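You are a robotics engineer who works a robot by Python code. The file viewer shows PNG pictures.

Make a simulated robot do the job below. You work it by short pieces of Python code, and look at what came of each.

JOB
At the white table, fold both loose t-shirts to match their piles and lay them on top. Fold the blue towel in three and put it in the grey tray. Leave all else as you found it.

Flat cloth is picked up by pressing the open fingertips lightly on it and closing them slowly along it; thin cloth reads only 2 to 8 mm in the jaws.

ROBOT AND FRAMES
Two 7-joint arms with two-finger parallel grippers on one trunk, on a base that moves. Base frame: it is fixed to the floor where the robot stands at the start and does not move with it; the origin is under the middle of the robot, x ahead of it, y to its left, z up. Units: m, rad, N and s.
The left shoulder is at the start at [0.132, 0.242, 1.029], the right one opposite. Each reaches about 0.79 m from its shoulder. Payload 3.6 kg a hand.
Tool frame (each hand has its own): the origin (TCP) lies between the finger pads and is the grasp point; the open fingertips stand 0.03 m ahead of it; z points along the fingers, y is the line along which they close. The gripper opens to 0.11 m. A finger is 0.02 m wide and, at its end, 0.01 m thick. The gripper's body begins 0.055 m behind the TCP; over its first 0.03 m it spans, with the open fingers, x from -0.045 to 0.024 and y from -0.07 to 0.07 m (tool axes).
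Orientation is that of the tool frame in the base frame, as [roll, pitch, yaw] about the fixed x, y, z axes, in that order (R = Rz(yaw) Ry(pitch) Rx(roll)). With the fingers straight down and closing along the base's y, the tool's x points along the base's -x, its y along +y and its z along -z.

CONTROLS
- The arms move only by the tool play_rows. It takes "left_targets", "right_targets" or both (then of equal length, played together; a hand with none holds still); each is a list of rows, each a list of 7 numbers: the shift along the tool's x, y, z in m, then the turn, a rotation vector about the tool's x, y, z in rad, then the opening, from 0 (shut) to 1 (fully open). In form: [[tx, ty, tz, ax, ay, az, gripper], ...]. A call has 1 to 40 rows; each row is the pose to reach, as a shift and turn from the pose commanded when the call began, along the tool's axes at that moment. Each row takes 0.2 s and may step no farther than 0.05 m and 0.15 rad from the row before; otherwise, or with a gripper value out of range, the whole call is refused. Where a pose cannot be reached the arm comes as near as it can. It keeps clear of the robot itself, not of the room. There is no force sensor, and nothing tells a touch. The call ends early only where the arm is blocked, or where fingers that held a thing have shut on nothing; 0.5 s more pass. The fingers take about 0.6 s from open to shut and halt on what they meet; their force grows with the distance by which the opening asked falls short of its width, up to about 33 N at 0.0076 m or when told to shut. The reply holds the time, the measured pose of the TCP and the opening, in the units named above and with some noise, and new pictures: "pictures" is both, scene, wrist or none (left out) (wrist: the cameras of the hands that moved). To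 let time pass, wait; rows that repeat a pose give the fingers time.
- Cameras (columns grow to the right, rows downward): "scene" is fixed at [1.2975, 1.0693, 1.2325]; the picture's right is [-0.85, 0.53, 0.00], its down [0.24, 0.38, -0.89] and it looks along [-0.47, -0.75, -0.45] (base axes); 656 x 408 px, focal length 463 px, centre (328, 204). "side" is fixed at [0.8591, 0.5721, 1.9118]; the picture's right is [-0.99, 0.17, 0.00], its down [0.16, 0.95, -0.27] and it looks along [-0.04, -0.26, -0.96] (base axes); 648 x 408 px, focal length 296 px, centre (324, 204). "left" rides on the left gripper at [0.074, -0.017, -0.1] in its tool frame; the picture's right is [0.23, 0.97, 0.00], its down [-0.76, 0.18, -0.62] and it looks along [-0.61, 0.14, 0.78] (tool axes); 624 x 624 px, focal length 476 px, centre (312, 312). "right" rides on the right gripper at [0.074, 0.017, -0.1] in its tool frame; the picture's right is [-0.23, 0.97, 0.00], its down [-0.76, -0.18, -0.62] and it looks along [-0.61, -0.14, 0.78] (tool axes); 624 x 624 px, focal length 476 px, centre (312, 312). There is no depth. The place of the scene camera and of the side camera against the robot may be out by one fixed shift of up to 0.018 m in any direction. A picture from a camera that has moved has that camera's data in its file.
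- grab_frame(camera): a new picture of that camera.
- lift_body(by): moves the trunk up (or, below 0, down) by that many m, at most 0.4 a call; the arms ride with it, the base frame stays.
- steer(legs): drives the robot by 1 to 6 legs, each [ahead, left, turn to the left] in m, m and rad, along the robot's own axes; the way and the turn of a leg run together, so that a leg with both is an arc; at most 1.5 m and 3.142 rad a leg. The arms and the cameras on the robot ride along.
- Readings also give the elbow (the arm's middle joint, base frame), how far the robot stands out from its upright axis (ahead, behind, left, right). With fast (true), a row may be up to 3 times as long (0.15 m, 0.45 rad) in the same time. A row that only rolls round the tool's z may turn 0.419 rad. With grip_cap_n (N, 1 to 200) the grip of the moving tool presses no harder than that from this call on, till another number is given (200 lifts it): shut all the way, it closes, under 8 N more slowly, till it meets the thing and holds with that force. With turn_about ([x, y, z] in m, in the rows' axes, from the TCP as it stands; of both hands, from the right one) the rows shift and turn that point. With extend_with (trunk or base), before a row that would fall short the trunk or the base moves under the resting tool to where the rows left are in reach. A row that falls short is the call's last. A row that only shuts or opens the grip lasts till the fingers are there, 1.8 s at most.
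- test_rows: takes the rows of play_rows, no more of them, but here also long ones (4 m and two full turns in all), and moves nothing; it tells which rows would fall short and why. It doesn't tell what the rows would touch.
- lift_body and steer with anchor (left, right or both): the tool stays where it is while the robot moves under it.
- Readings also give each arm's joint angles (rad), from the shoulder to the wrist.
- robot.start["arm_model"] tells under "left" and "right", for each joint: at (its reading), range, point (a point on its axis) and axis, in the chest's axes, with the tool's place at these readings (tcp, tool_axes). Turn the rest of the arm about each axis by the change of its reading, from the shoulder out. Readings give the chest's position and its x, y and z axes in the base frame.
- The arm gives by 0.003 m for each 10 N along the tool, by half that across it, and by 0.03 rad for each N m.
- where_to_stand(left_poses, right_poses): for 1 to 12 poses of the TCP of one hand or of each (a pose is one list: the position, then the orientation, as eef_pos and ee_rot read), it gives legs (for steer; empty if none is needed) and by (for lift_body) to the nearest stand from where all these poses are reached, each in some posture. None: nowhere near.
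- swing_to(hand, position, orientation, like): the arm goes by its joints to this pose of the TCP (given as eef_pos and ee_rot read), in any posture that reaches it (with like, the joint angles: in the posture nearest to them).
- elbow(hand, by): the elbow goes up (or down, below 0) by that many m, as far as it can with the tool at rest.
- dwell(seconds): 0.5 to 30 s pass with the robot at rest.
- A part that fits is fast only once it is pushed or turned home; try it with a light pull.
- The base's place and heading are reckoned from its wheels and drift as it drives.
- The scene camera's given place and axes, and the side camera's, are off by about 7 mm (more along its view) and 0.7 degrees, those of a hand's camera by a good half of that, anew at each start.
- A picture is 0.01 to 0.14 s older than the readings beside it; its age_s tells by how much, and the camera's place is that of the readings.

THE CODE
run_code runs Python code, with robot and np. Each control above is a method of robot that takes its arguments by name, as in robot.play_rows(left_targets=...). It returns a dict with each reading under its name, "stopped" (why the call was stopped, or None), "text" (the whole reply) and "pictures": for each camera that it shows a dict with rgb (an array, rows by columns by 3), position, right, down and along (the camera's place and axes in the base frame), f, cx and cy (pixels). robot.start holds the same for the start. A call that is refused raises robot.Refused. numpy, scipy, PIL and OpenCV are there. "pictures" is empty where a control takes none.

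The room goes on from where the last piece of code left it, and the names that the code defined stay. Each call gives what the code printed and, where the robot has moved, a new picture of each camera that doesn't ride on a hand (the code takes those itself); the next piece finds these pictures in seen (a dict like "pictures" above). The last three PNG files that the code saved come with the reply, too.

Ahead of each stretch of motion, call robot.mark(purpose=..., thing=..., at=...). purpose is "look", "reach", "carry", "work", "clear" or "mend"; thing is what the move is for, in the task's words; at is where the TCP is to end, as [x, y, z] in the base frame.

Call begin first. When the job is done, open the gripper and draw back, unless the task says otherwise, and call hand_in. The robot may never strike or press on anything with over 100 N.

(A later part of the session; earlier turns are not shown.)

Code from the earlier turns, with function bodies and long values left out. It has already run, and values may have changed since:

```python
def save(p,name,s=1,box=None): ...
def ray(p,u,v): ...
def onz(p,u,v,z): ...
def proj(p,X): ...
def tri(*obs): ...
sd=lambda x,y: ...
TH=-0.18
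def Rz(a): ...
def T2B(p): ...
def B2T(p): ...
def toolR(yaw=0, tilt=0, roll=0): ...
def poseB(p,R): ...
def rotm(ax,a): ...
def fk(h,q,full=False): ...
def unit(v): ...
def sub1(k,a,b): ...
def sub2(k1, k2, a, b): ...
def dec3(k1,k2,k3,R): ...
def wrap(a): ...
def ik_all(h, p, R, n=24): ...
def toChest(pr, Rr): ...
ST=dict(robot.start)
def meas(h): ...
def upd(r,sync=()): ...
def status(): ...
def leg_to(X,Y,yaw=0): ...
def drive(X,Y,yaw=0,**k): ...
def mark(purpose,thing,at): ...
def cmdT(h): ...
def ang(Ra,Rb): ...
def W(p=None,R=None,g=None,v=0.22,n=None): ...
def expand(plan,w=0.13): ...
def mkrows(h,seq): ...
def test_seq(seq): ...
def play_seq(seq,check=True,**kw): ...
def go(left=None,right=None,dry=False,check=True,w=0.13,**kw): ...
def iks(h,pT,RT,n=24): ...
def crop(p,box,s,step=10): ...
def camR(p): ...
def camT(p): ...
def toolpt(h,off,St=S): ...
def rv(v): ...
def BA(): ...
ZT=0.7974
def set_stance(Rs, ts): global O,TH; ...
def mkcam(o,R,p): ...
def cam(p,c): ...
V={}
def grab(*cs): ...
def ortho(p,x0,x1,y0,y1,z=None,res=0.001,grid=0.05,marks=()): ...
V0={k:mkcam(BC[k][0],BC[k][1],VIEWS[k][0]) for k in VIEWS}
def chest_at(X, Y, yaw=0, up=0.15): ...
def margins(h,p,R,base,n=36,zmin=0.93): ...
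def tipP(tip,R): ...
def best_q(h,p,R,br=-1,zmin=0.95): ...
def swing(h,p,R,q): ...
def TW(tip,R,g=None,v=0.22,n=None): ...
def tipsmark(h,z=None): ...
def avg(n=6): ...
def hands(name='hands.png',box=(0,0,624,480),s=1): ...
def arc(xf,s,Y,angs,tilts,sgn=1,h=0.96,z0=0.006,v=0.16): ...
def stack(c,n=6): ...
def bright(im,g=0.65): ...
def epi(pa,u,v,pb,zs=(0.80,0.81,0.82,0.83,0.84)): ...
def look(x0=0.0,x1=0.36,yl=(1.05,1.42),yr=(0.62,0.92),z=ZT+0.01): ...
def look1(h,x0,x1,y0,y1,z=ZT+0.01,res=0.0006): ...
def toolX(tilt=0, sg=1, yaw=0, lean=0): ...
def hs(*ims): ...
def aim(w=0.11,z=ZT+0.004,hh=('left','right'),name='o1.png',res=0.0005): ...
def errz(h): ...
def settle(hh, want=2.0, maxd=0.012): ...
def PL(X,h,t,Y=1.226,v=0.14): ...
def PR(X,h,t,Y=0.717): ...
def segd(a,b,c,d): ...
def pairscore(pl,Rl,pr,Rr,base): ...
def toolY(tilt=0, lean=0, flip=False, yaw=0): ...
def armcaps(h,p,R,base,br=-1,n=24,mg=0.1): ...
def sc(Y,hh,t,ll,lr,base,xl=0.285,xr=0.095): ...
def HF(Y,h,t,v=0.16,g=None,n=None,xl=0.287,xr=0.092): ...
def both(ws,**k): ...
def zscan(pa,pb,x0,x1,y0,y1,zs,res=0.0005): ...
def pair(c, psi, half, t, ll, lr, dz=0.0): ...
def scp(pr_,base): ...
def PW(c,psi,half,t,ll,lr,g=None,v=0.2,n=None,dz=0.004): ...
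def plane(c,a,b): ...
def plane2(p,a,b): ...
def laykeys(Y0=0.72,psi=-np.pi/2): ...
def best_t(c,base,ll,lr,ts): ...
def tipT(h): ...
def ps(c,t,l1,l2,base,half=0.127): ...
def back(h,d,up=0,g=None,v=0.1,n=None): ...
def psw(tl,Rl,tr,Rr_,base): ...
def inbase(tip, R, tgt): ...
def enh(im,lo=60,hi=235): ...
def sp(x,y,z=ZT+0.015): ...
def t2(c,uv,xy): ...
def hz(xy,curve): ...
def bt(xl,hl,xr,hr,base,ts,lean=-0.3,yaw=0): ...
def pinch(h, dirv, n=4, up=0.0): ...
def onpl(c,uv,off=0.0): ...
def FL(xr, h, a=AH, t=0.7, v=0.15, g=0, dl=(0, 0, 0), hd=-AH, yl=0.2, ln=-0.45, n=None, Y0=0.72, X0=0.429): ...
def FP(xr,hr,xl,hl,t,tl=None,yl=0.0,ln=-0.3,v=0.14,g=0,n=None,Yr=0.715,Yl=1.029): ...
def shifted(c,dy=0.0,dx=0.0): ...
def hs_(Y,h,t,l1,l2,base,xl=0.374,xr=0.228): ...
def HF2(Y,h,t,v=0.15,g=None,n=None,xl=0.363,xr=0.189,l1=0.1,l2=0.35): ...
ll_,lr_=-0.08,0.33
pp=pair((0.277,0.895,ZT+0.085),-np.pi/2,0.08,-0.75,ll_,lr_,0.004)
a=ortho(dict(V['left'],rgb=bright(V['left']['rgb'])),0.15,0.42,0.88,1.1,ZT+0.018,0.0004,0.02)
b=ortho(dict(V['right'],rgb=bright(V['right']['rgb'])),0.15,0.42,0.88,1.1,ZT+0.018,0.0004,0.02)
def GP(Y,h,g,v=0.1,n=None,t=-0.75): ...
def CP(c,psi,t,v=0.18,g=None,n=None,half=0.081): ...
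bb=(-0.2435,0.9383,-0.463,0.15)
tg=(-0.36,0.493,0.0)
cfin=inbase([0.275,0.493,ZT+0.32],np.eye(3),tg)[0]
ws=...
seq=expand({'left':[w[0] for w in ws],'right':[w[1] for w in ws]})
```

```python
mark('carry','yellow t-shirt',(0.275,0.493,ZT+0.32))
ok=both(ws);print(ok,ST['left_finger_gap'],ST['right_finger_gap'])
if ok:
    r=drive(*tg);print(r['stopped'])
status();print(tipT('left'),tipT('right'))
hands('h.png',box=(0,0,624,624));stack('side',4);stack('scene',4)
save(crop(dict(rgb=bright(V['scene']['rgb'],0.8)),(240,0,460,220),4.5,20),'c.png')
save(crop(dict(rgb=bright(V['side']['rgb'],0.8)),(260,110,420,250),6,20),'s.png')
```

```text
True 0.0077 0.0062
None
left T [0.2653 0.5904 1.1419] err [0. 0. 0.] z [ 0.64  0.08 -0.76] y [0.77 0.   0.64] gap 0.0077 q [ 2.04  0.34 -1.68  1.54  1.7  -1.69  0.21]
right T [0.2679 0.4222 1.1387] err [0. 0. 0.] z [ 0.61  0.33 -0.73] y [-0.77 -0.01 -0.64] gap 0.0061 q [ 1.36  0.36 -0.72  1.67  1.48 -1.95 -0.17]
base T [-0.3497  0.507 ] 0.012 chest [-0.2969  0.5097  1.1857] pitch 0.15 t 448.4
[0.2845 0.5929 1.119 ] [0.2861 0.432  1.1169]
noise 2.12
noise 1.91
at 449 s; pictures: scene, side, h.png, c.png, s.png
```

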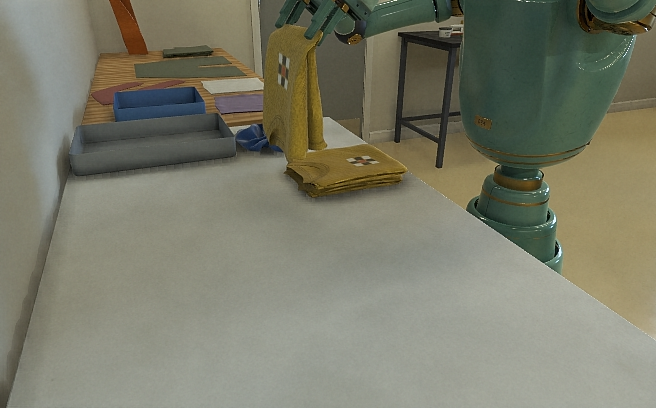

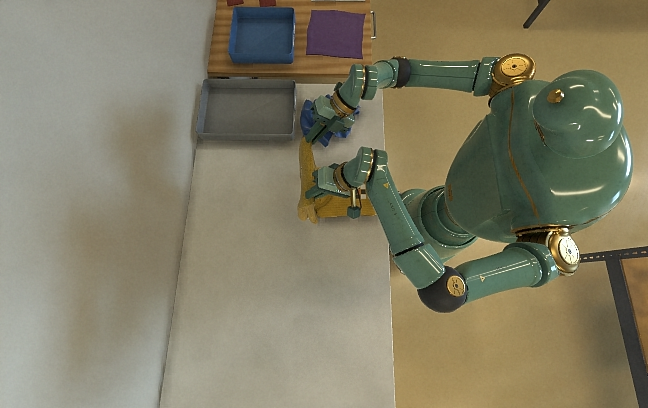

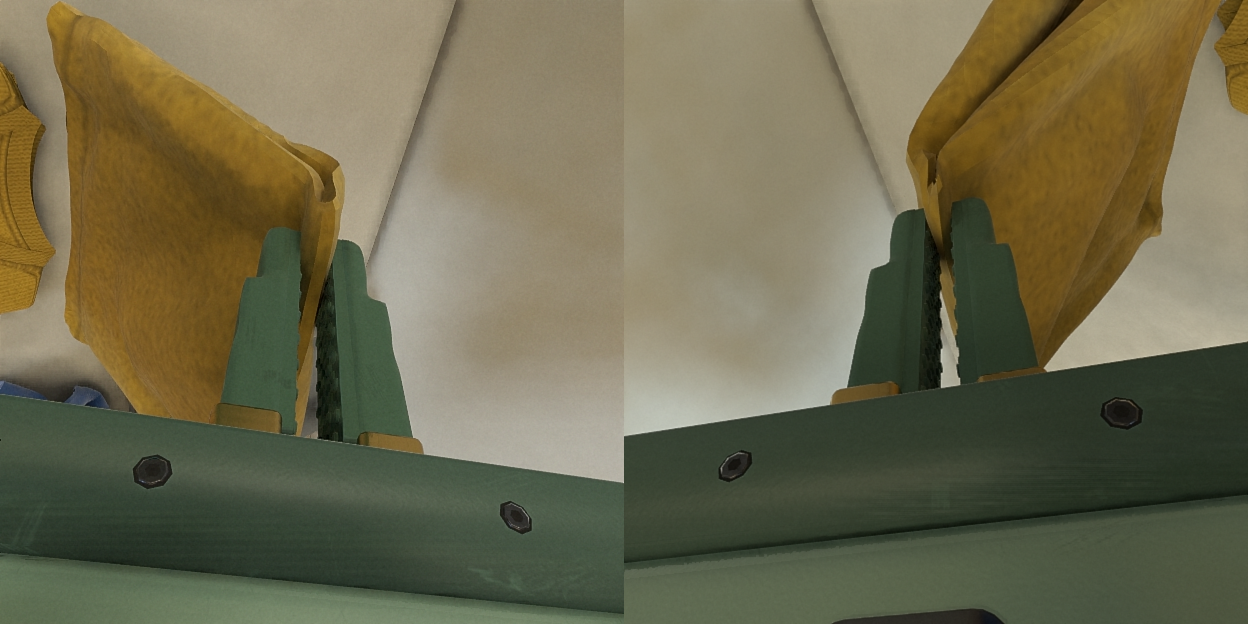

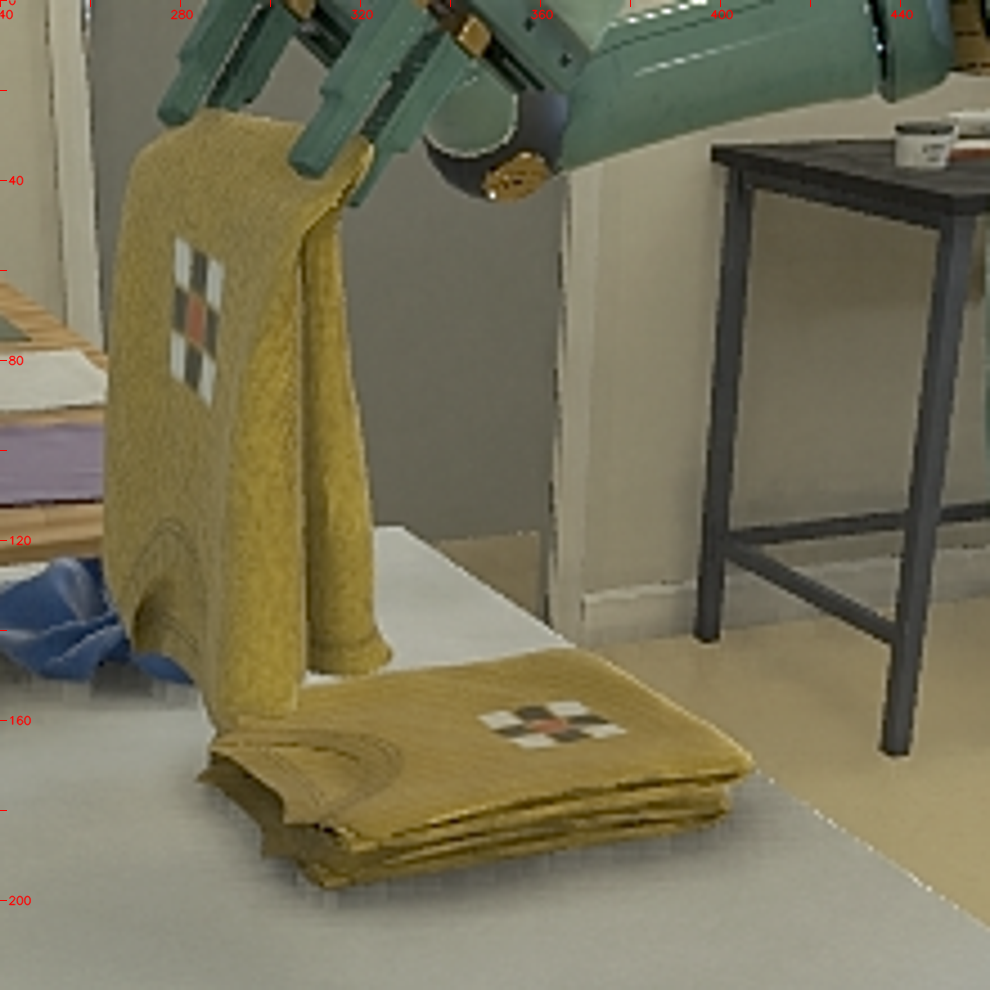

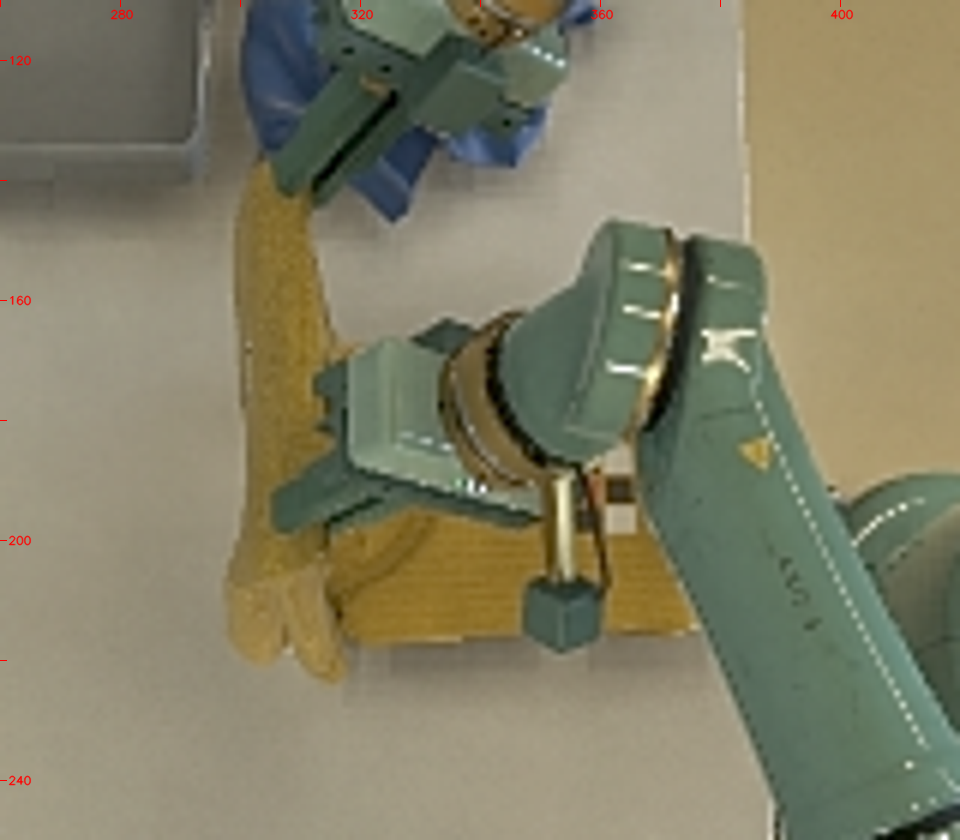

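```python
def ftip(h,side):
    p,R=meas(h);p=B2T(p);R=Rz(-TH)@R;gap=ST[h+'_finger_gap'];s=np.sign(R[2,1])*side
    return p+0.028*R[:,2]+s*(gap/2+0.008)*R[:,1]
for h,a,b in[('left',(306,37),(306.5,196)),('right',(277.5,25.5),(307,140))]:
    X,r=tri((V['scene'],*a),(V['side'],*b));print(h,X.round(4),r,'odo',ftip(h,1).round(4),(ftip(h,1)-X).round(4))
def onX(c,uv,x): o,d=ray(V[c],*uv);return (o+d*(x-o[0])/d[0]).round(4)
for x in(0.30,0.31,0.32): print('logo',onX('scene',(283.3,71),x),proj(V['side'],onX('scene',(283.3,71),x)).round(1))
print(tri((V['scene'],283.3,71),(V['side'],301,169)))
print('shoulder corner',tri((V['scene'],297,159),(V['side'],304,220)))
print('hem corner',tri((V['scene'],326,146),(V['side'],316,223)))
print('collar tip',[onX('scene',(290,163),x) for x in(0.30,0.31,0.32)],[onX('scene',(270,144),x) for x in(0.30,0.31,0.32)])
a=ortho(dict(V['left'],rgb=bright(V['left']['rgb'])),0.15,0.40,0.36,0.64,0.83,0.0005,0.02)
b=ortho(dict(V['right'],rgb=bright(V['right']['rgb'])),0.15,0.40,0.36,0.64,0.83,0.0005,0.02)
c=ortho(dict(V0['side'],rgb=bright(V0['side']['rgb'])),0.15,0.40,0.36,0.64,0.83,0.0005,0.02)
save(np.concatenate([a,b,c],1),'o.png')
```

```text
left [0.2904 0.5947 1.1236] [0.0012, 0.0012] odo [0.2923 0.5928 1.1281] [ 0.0019 -0.0019  0.0045]
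right [0.2929 0.4305 1.1286] [0.0008, 0.0008] odo [0.2934 0.4314 1.1255] [ 0.0004  0.001  -0.0031]
logo [0.3    0.4795 1.0473] [305.6 167. ]
logo [0.31   0.5124 1.0534] [301.8 176.4]
logo [0.32   0.5453 1.0596] [298. 186.]
(array([0.3085, 0.4897, 1.0506]), [0.0053, 0.0053])
shoulder corner (array([0.3151, 0.613 , 0.9068]), [0.0048, 0.0048])
hem corner (array([0.2684, 0.6304, 0.9332]), [0.0004, 0.0004])
collar tip [array([0.3   , 0.5037, 0.858 ]), array([0.31  , 0.5357, 0.8709]), array([0.32  , 0.5677, 0.8838])] [array([0.3   , 0.3457, 0.8508]), array([0.31  , 0.3834, 0.864 ]), array([0.32  , 0.4211, 0.8772])]
at 449 s; pictures: o.png
```

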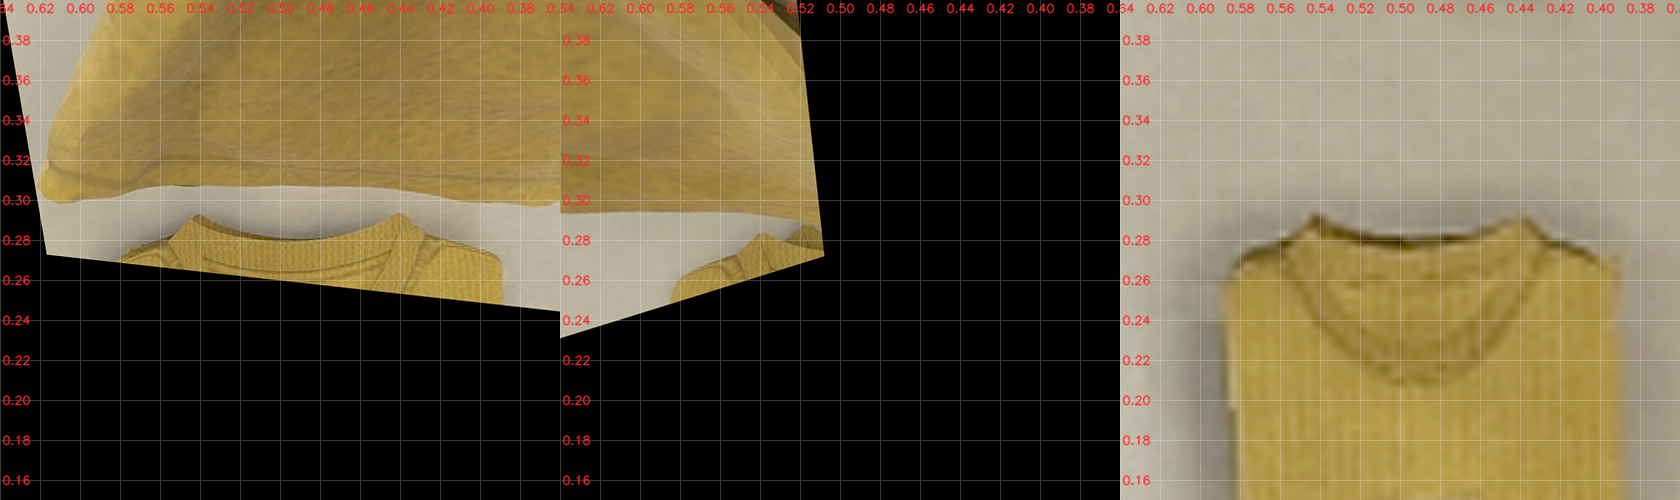

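```python
YP=0.488
def LP(x,z,t,v=0.12,g=None,n=None): return CP((x,YP,z),0.0,t,v,g,n,half=0.0805)
ws=[LP(0.283,1.072,0.78,0.12),LP(0.215,1.015,0.82),LP(0.056,0.855,0.82)]
ws2=[LP(0.055,0.859,0.8,g=0.22,n=2),LP(0.025,0.872,0.7,0.08,g=0.25),LP(0.02,0.93,0.45,0.15,g=0.25)]
bb=(-0.3497,0.507,0.012,0.15)
for l,r in ws+ws2: print(np.round(pairscore(l['p'],l['R'],r['p'],r['R'],bb),3))
both(ws+ws2,dry=True)
```

```text
[0.086 0.086 0.177 0.261 0.434 0.429]
[0.083 0.086 0.15  0.196 0.508 0.413]
[0.01  0.086 0.01  0.072 0.297 0.102]
[-1]
[-1]
[-1]
24 rows; left hand would fall short: row 21, 22, 23, 24 (row 21: the arm would meet the robot's body; short by 0.012 m and 0.035 rad; another posture of the arm reaches the last pose; with extend_with the robot looks for a place from which the rows are in reach)
right hand would fall short: row 21, 22, 23, 24 (row 21: joint 4 at its end (1 is at the shoulder); short by 0.01 m and 0.017 rad; the last pose is in reach with the trunk moved by 0.05 m; with extend_with the robot looks for a place from which the rows are in reach)
at 449 s; pictures: scene, side
```

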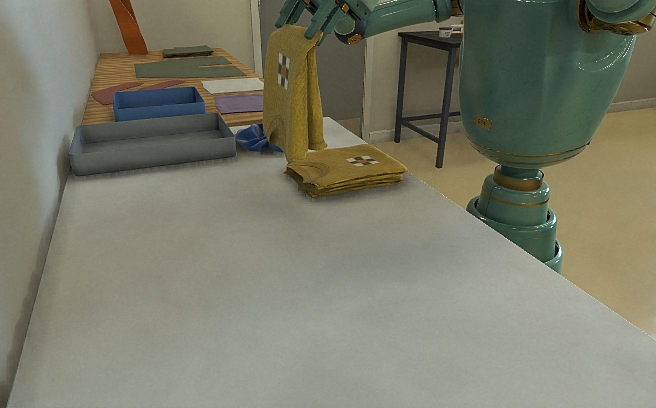

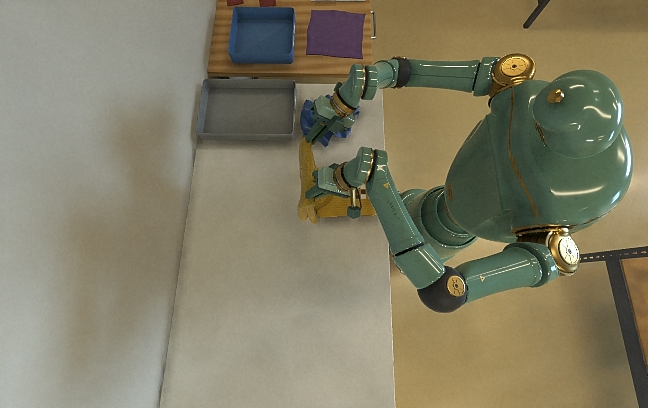

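```python
ws=[LP(0.283,1.072,0.78,0.12),LP(0.215,1.015,0.82),LP(0.062,0.86,0.74)]
mark('carry','yellow t-shirt',(0.056,YP,0.855))
print(both(ws));status()
hands('h.png',box=(0,0,624,624));stack('side',4);stack('scene',4)
save(crop(dict(rgb=bright(V['scene']['rgb'],0.8)),(260,100,440,220),6,20),'c.png')
a=ortho(dict(V['side'],rgb=bright(V['side']['rgb'])),0.0,0.36,0.33,0.64,0.85,0.0005,0.02)
c=ortho(dict(V0['side'],rgb=bright(V0['side']['rgb'])),0.0,0.36,0.33,0.64,0.83,0.0005,0.02)
save(np.concatenate([a,c],1),'o.png')
```

```text
True
left T [0.0414 0.5665 0.8845] err [-0.3  0.4  0.4] z [ 0.67  0.08 -0.73] y [ 0.74 -0.    0.68] gap 0.0077 q [ 1.67  0.17 -2.14  2.22  1.3  -2.05  1.38]
right T [0.0421 0.3975 0.8813] err [-0.8 -0.1  0.3] z [ 0.64  0.32 -0.7 ] y [-0.74  0.   -0.68] gap 0.006 q [ 0.39  0.72 -0.9   2.42  0.58 -1.53 -0.05]
base T [-0.3497  0.5073] 0.012 chest [-0.2972  0.5092  1.1855] pitch 0.15 t 453.3
noise 2.11
noise 1.91
at 453 s; pictures: scene, side, h.png, c.png, o.png
```

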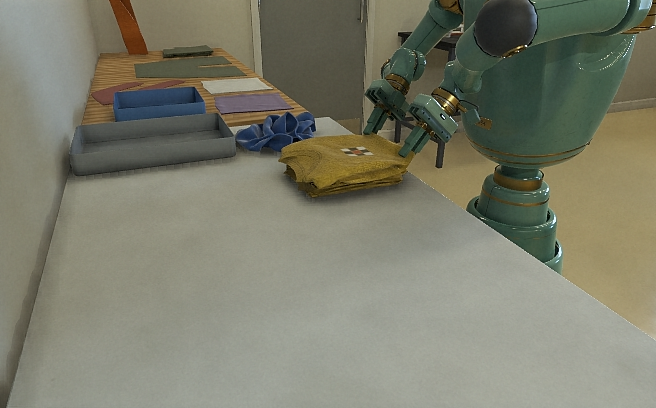

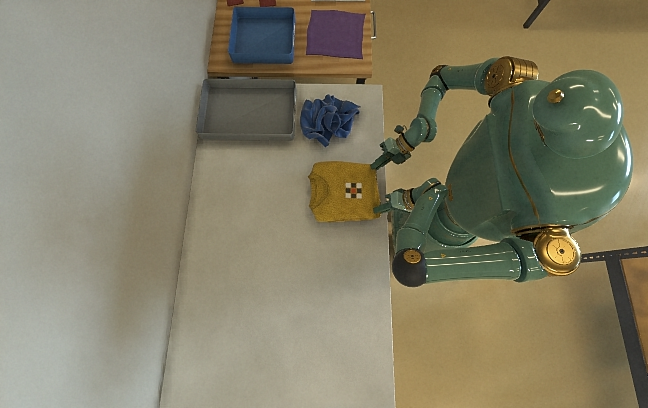

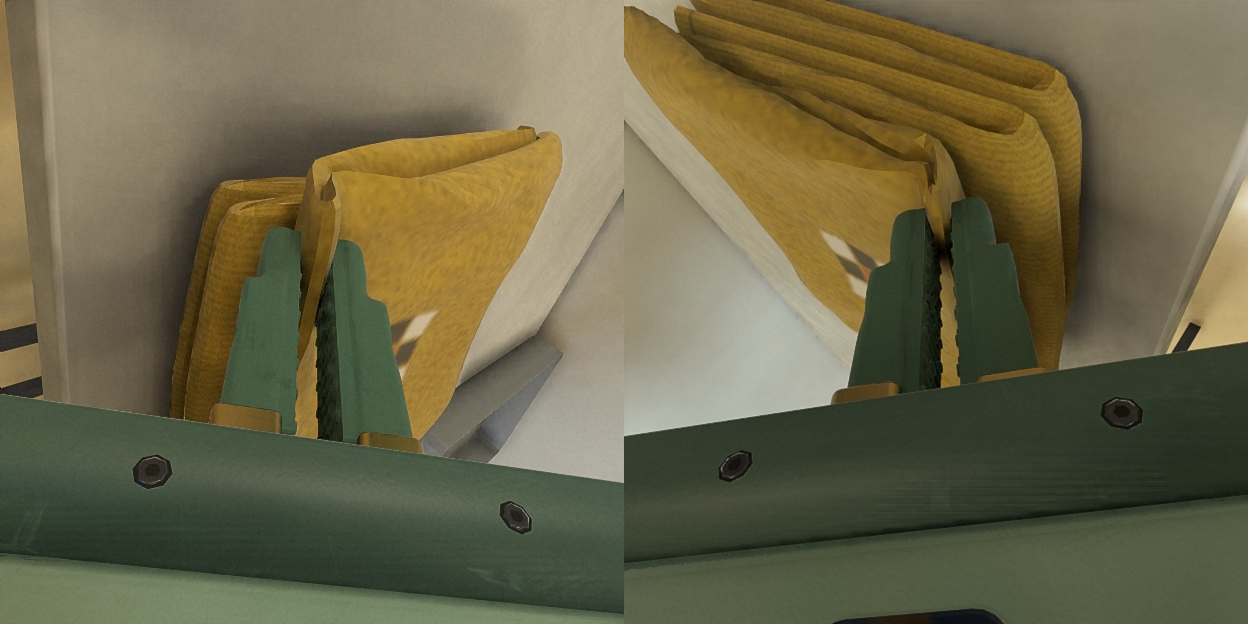

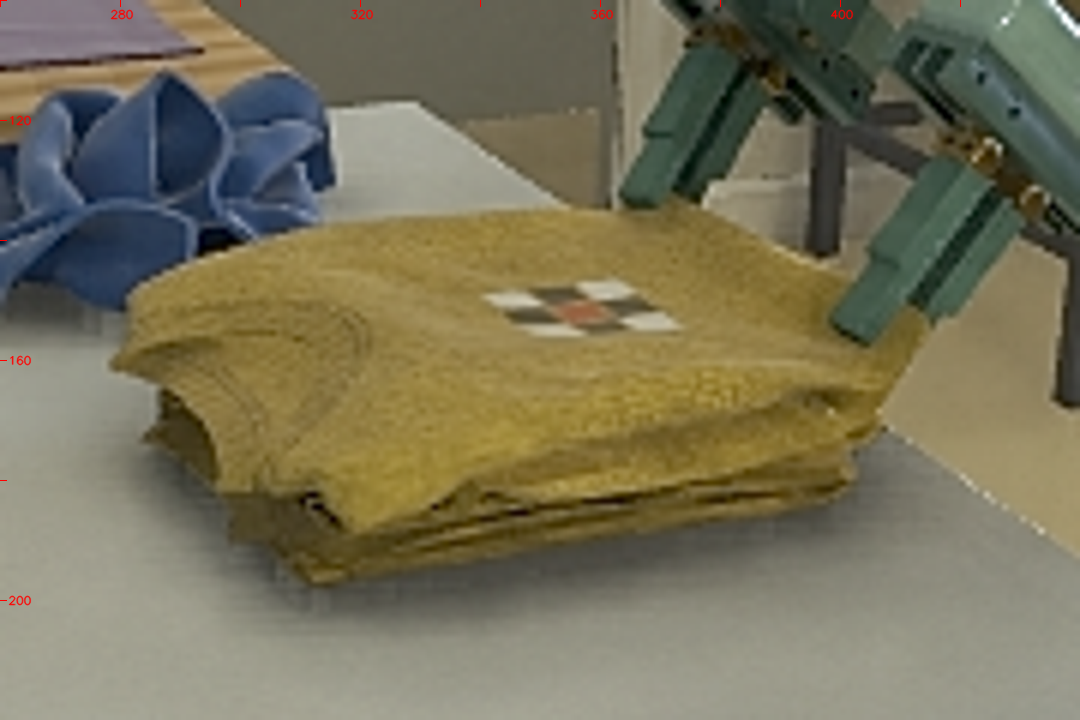

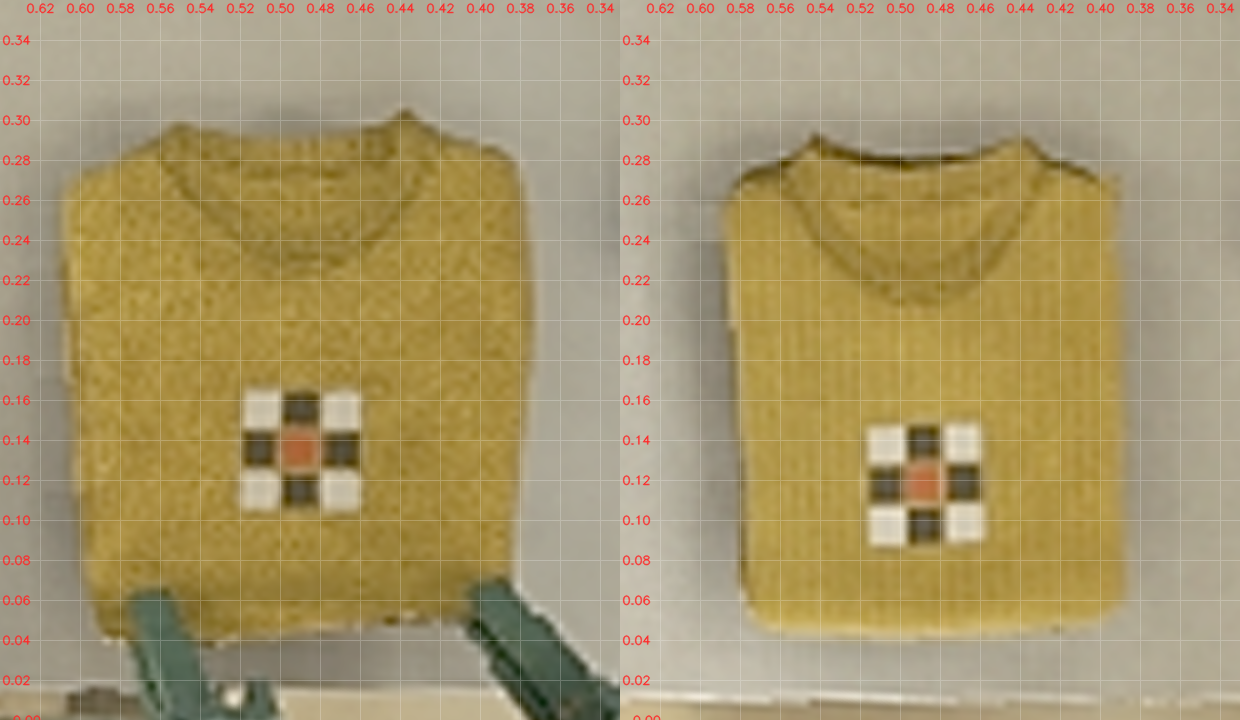

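```python
def LP2(x,z,t,v=0.06,g=None,n=None):
    l,r=LP(x,z,t,v,g,n);r['p']=r['p']+[-0.003,0,0];return l,r
ws=[LP2(0.054,0.853,0.68),LP2(0.053,0.857,0.66,g=0.23,n=2)]
print(both(ws));status()
mark('clear','yellow t-shirt',(-0.03,YP,0.857))
hands('h.png',box=(0,0,624,624))
```

```text
True
left T [0.035  0.5669 0.8825] err [ 0.4  0.8 -0.1] z [ 0.62  0.08 -0.78] y [ 0.79 -0.    0.62] gap 0.0248 q [ 1.68  0.19 -2.11  2.22  1.33 -1.99  1.31]
right T [0.032  0.3975 0.88  ] err [-0.6 -0.2  0.6] z [ 0.58  0.32 -0.75] y [-0.79  0.   -0.61] gap 0.0256 q [ 0.4   0.71 -0.88  2.44  0.71 -1.62 -0.01]
base T [-0.3497  0.5073] 0.012 chest [-0.2972  0.5092  1.1855] pitch 0.15 t 454.4
at 454 s; pictures: scene, side, h.png
```

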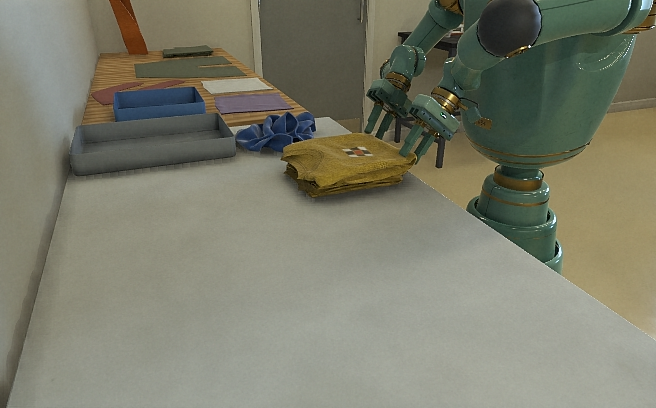

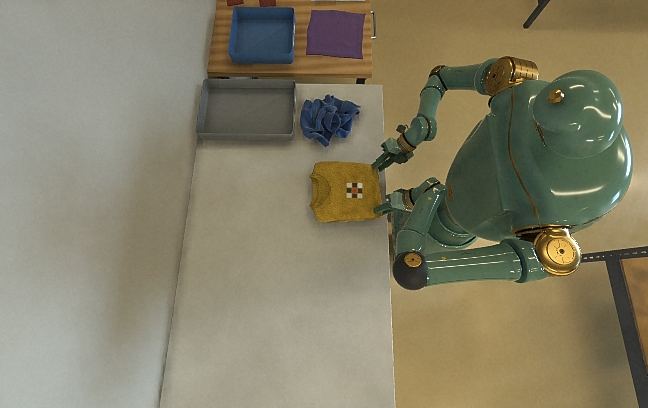

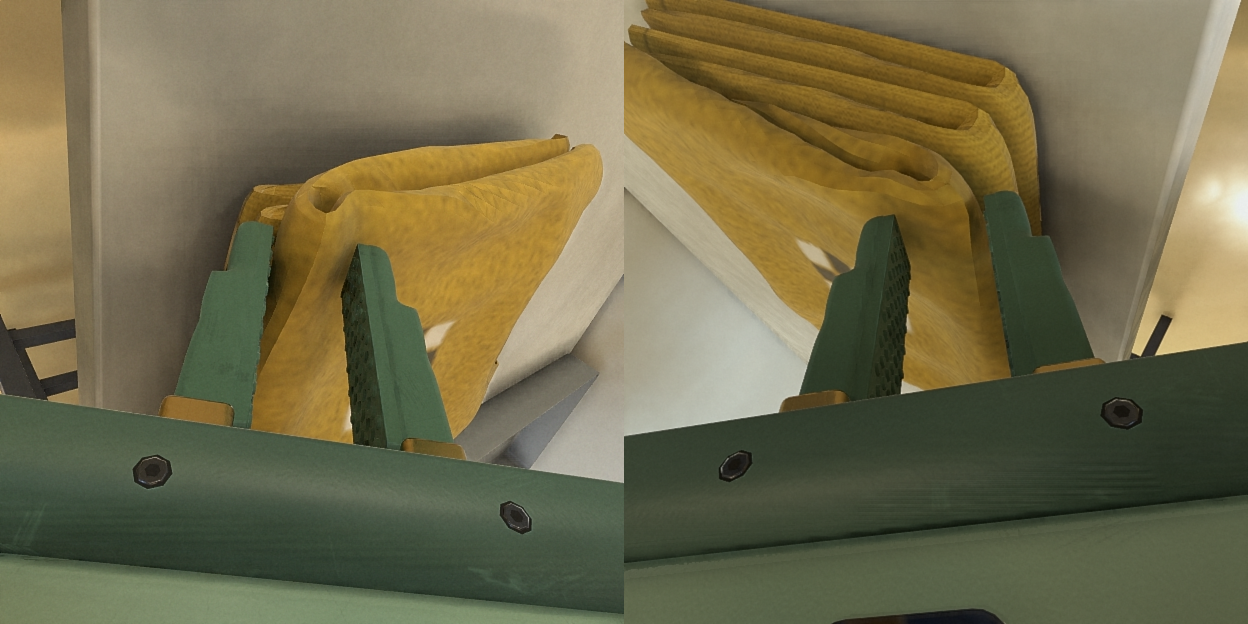

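```python
print(both([LP2(0.05,0.865,0.62,g=0.36,n=2)]))
r=drive(-0.42,0.507,0.012);print(r['stopped']);status()
stack('side',8);stack('scene',6);hands('h.png',box=(0,0,624,624))
save(crop(dict(rgb=bright(V['scene']['rgb'],0.8)),(220,100,440,220),5,20),'c.png')
a=ortho(dict(V['side'],rgb=bright(V['side']['rgb'])),0.0,0.36,0.33,0.64,0.853,0.0005,0.02)
c=ortho(dict(V0['side'],rgb=bright(V0['side']['rgb'])),0.0,0.36,0.33,0.64,0.83,0.0005,0.02)
save(np.concatenate([a,c],1),'o.png')
```

```text
True
None
left T [-0.0373  0.5663  0.891 ] err [0. 0. 0.] z [ 0.58  0.08 -0.81] y [0.81 0.   0.58] gap 0.0398 q [ 1.7   0.21 -2.08  2.24  1.37 -1.96  1.27]
right T [-0.0392  0.3968  0.8878] err [0. 0. 0.] z [ 0.55  0.32 -0.77] y [-0.82  0.   -0.58] gap 0.0396 q [ 0.43  0.7  -0.86  2.45  0.81 -1.7   0.02]
base T [-0.4213  0.5062] 0.013 chest [-0.3664  0.5085  1.1851] pitch 0.151 t 456.2
noise 2.12
noise 1.91
at 456 s; pictures: scene, side, h.png, c.png, o.png
```

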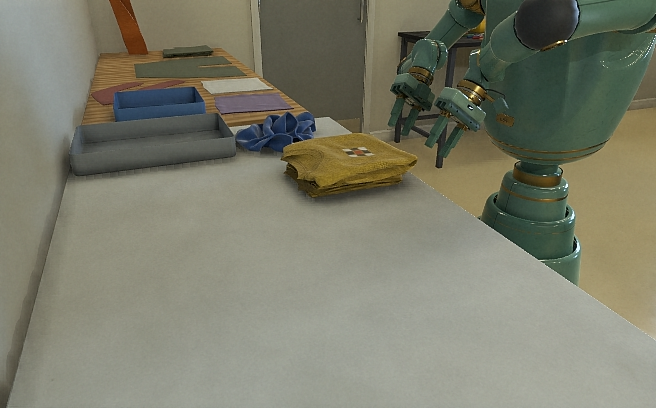

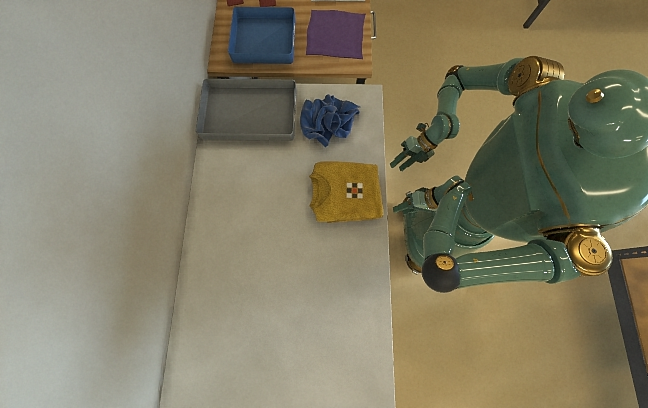

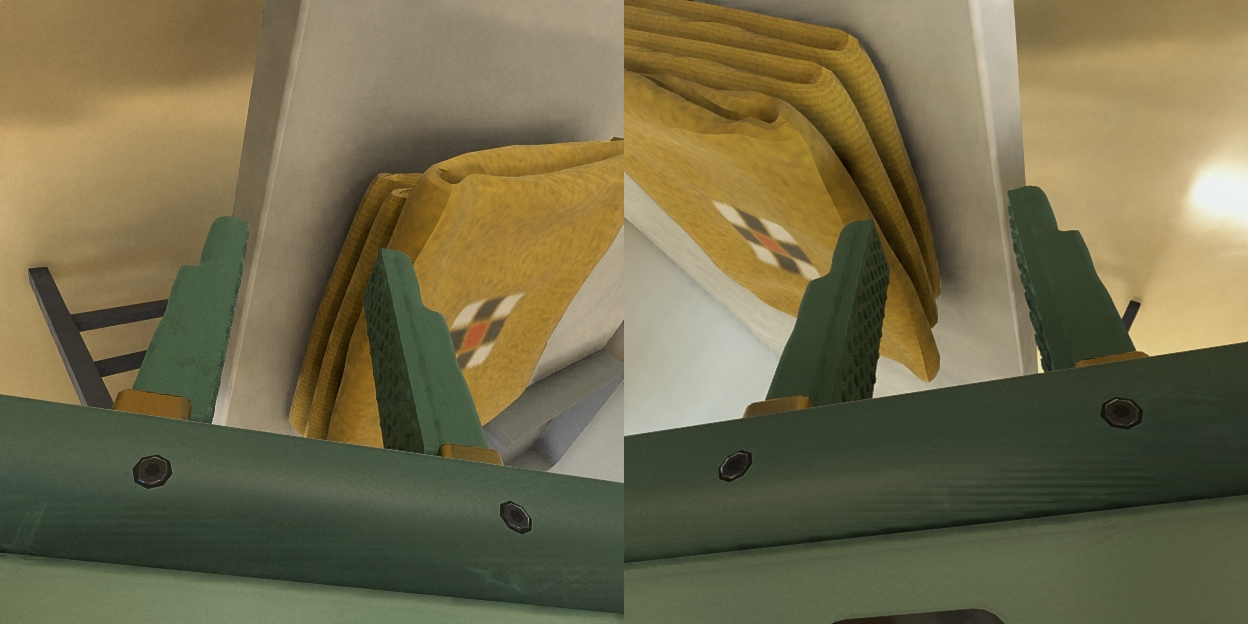

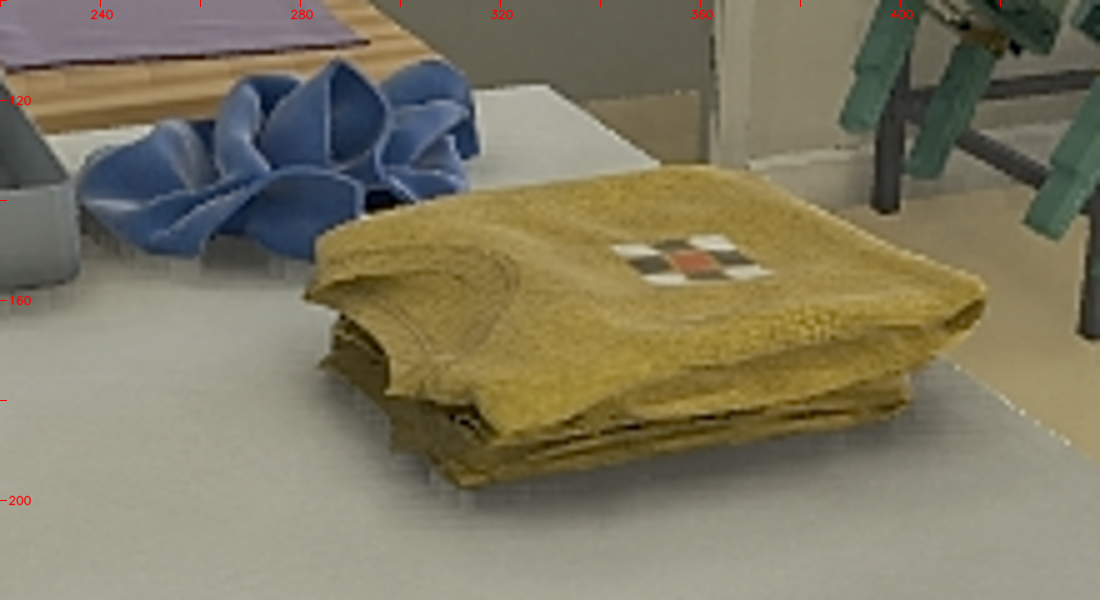

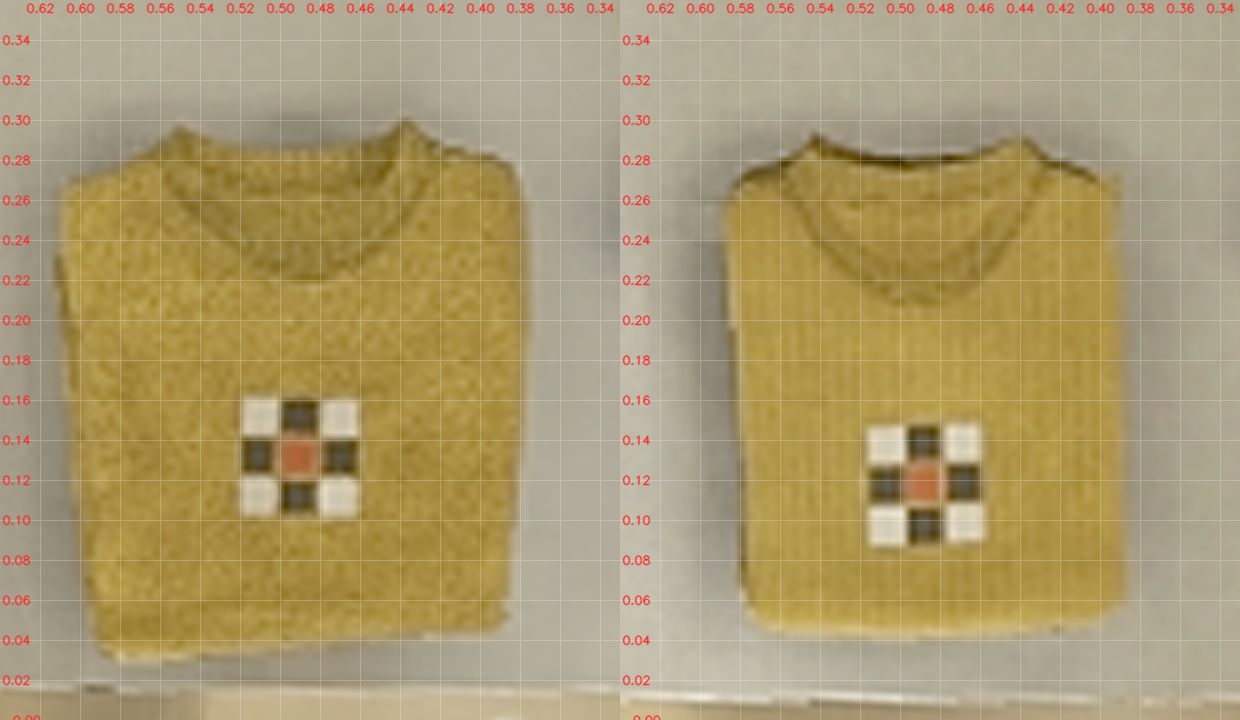

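```python
def onY(c,uv,y): o,d=ray(V[c],*uv);return (o+d*(y-o[1])/d[1]).round(4)
save(crop(dict(rgb=bright(V['scene']['rgb'],0.7)),(275,125,425,205),8,10),'c.png')
for nm,uv,y in[('chest low edge',(320,188),0.607),('',(335,181),0.607),('',(350,174),0.605),('',(370,168),0.602),('',(400,163),0.595),('hem low',(340,185),0.608),('',(360,183),0.606),('',(385,179),0.60),('pile top',(360,186),0.583),('far sh',(283,149),0.381),('',(292,142),0.378),('',(310,138),0.378)]:
    print(nm,uv,onY('scene',uv,y))
print(tri((V['scene'],357.5,152.5),(V['side'],*sp(0.132,0.491,0.853))))
```

```text
chest low edge (320, 188) [0.2712 0.607  0.8374]
 (335, 181) [0.2386 0.607  0.8475]
 (350, 174) [0.2046 0.605  0.8569]
 (370, 168) [0.1576 0.602  0.862 ]
 (400, 163) [0.0819 0.595  0.8598]
hem low (340, 185) [0.2278 0.608  0.8373]
 (360, 183) [0.1815 0.606  0.8335]
 (385, 179) [0.1192 0.6    0.8304]
pile top (360, 186) [0.1697 0.583  0.8152]
far sh (283, 149) [0.278  0.381  0.8467]
 (292, 142) [0.2539 0.378  0.8603]
 (310, 138) [0.2077 0.378  0.8648]
(array([0.1328, 0.4916, 0.8556]), [0.0006, 0.0006])
at 456 s; pictures: c.png
```

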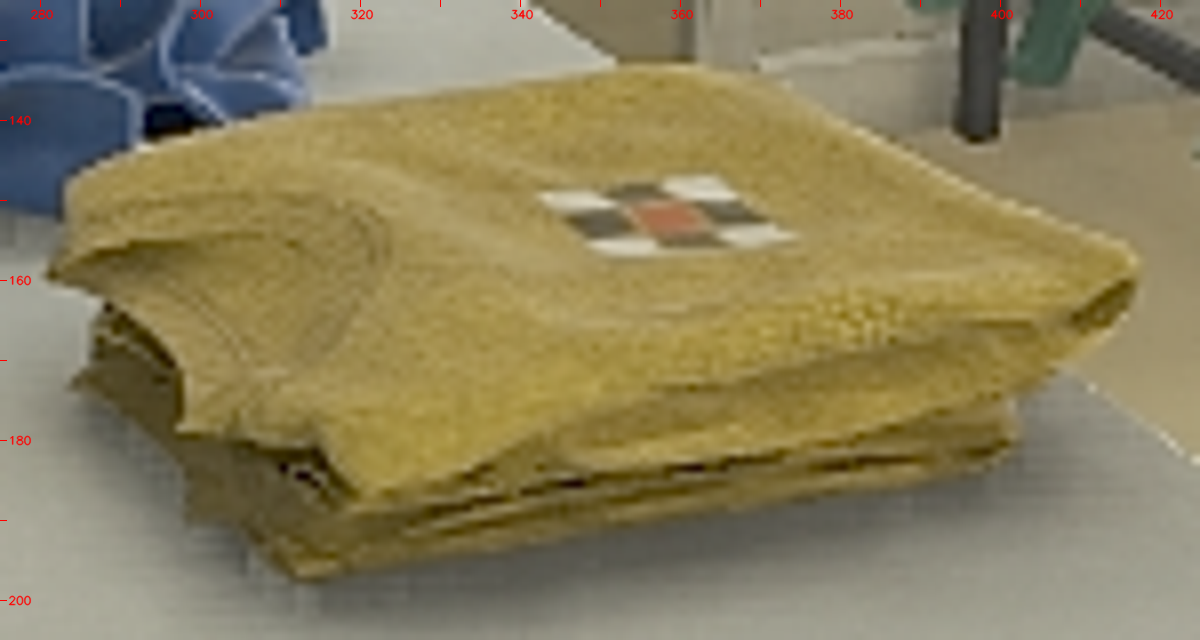

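```python
status()
stack('side',6); stack('scene',6)
import inspect
```

```text
left T [-0.0373  0.5663  0.891 ] err [0. 0. 0.] z [ 0.58  0.08 -0.81] y [0.81 0.   0.58] gap 0.0398 q [ 1.7   0.21 -2.08  2.24  1.37 -1.96  1.27]
right T [-0.0392  0.3968  0.8878] err [0. 0. 0.] z [ 0.55  0.32 -0.77] y [-0.82  0.   -0.58] gap 0.0396 q [ 0.43  0.7  -0.86  2.45  0.81 -1.7   0.02]
base T [-0.4213  0.5062] 0.013 chest [-0.3664  0.5085  1.1851] pitch 0.151 t 456.2
noise 2.12
noise 1.91
at 456 s; pictures: none, as the robot has not moved
```

```python
save(V['side'],'side.png',2)
save(V['scene'],'scene.png',2)
from PIL import Image
o=ortho(V['side'],-0.05,0.8,-0.05,0.75,z=0.83,res=0.001)
print(type(o))
(o if hasattr(o,'save') else Image.fromarray(o)).save('o.png')
```

```text
<class 'numpy.ndarray'>
at 456 s; pictures: side.png, scene.png, o.png
```

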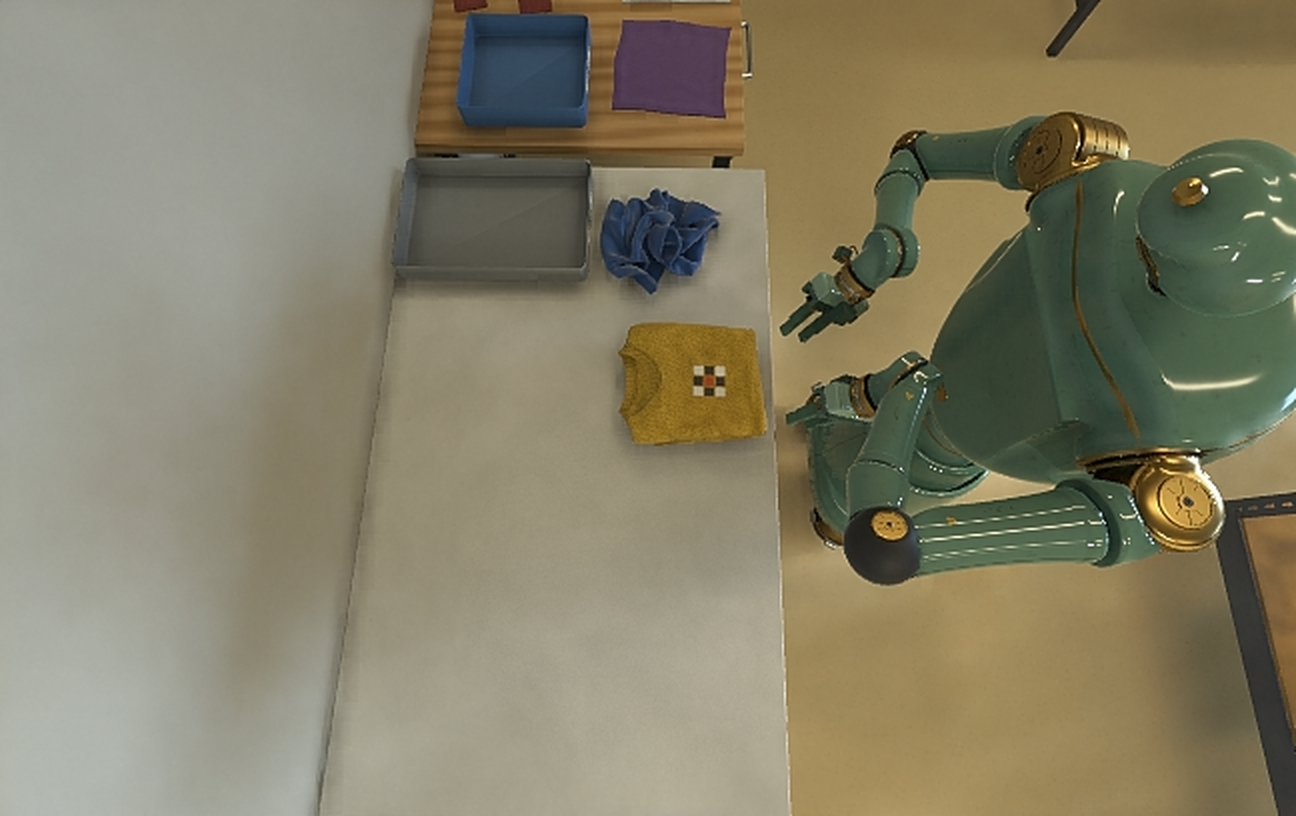

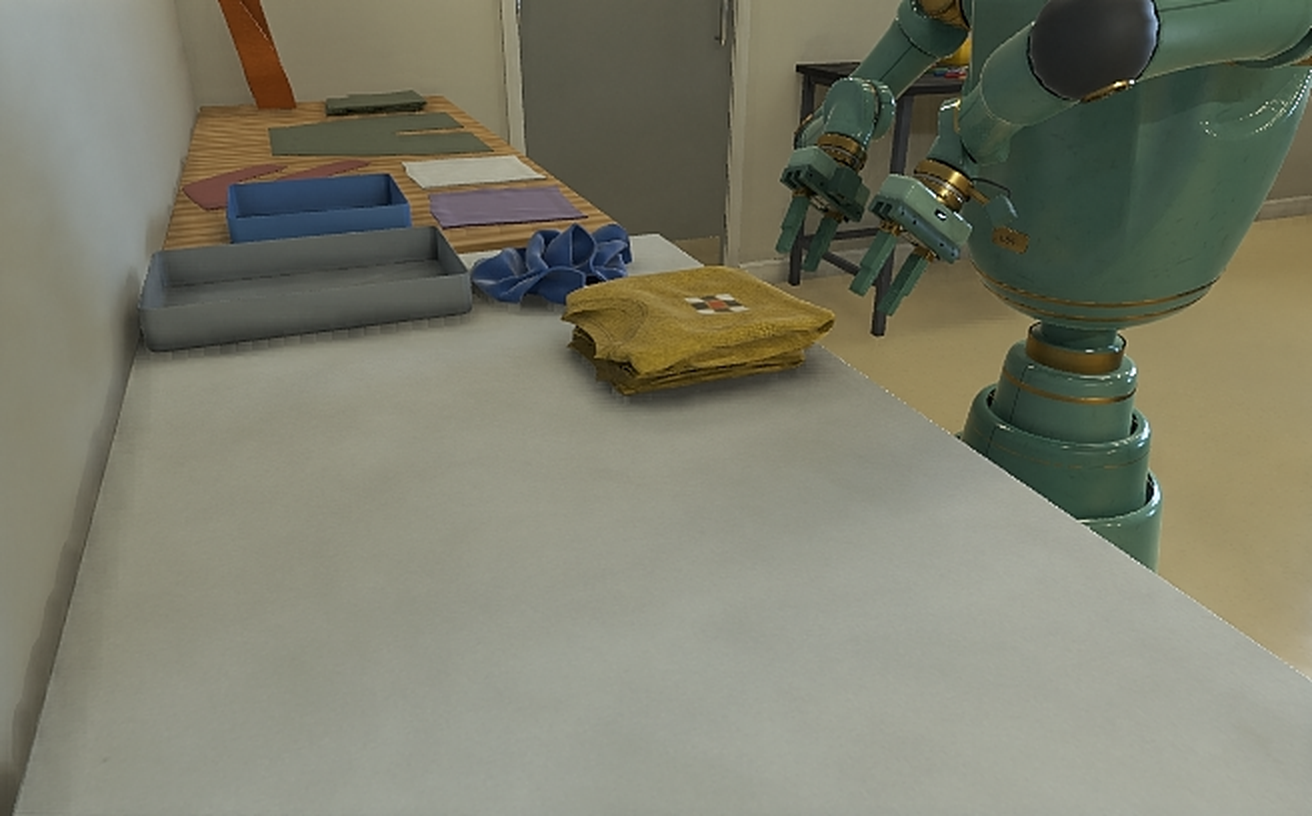

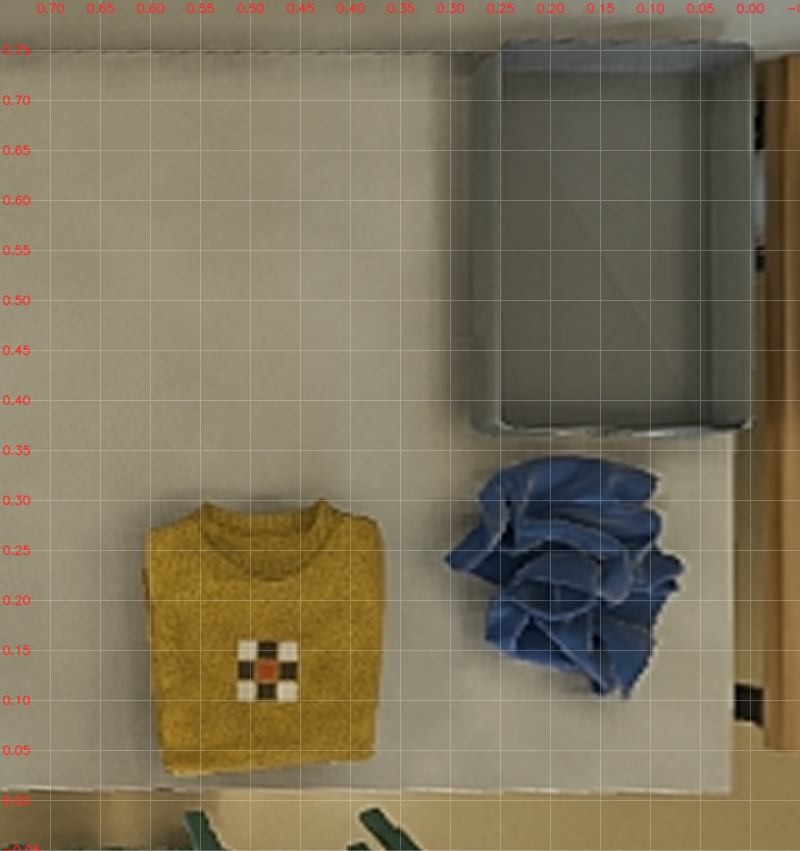

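```python
a=ortho(V0['side'],-0.02,0.36,0.32,0.68,z=0.828,res=0.0006)
b=ortho(V['side'],-0.02,0.36,0.32,0.68,z=0.85,res=0.0006)
Image.fromarray(np.hstack([a,b])).save('o.png')
a=crop(V0['scene'],(265,115,435,215),5); b=crop(V['scene'],(265,115,435,215),5)
print(type(a))
Image.fromarray(np.vstack([np.array(a),np.array(b)])).save('c.png')
```

```text
<class 'numpy.ndarray'>
at 456 s; pictures: o.png, c.png
```

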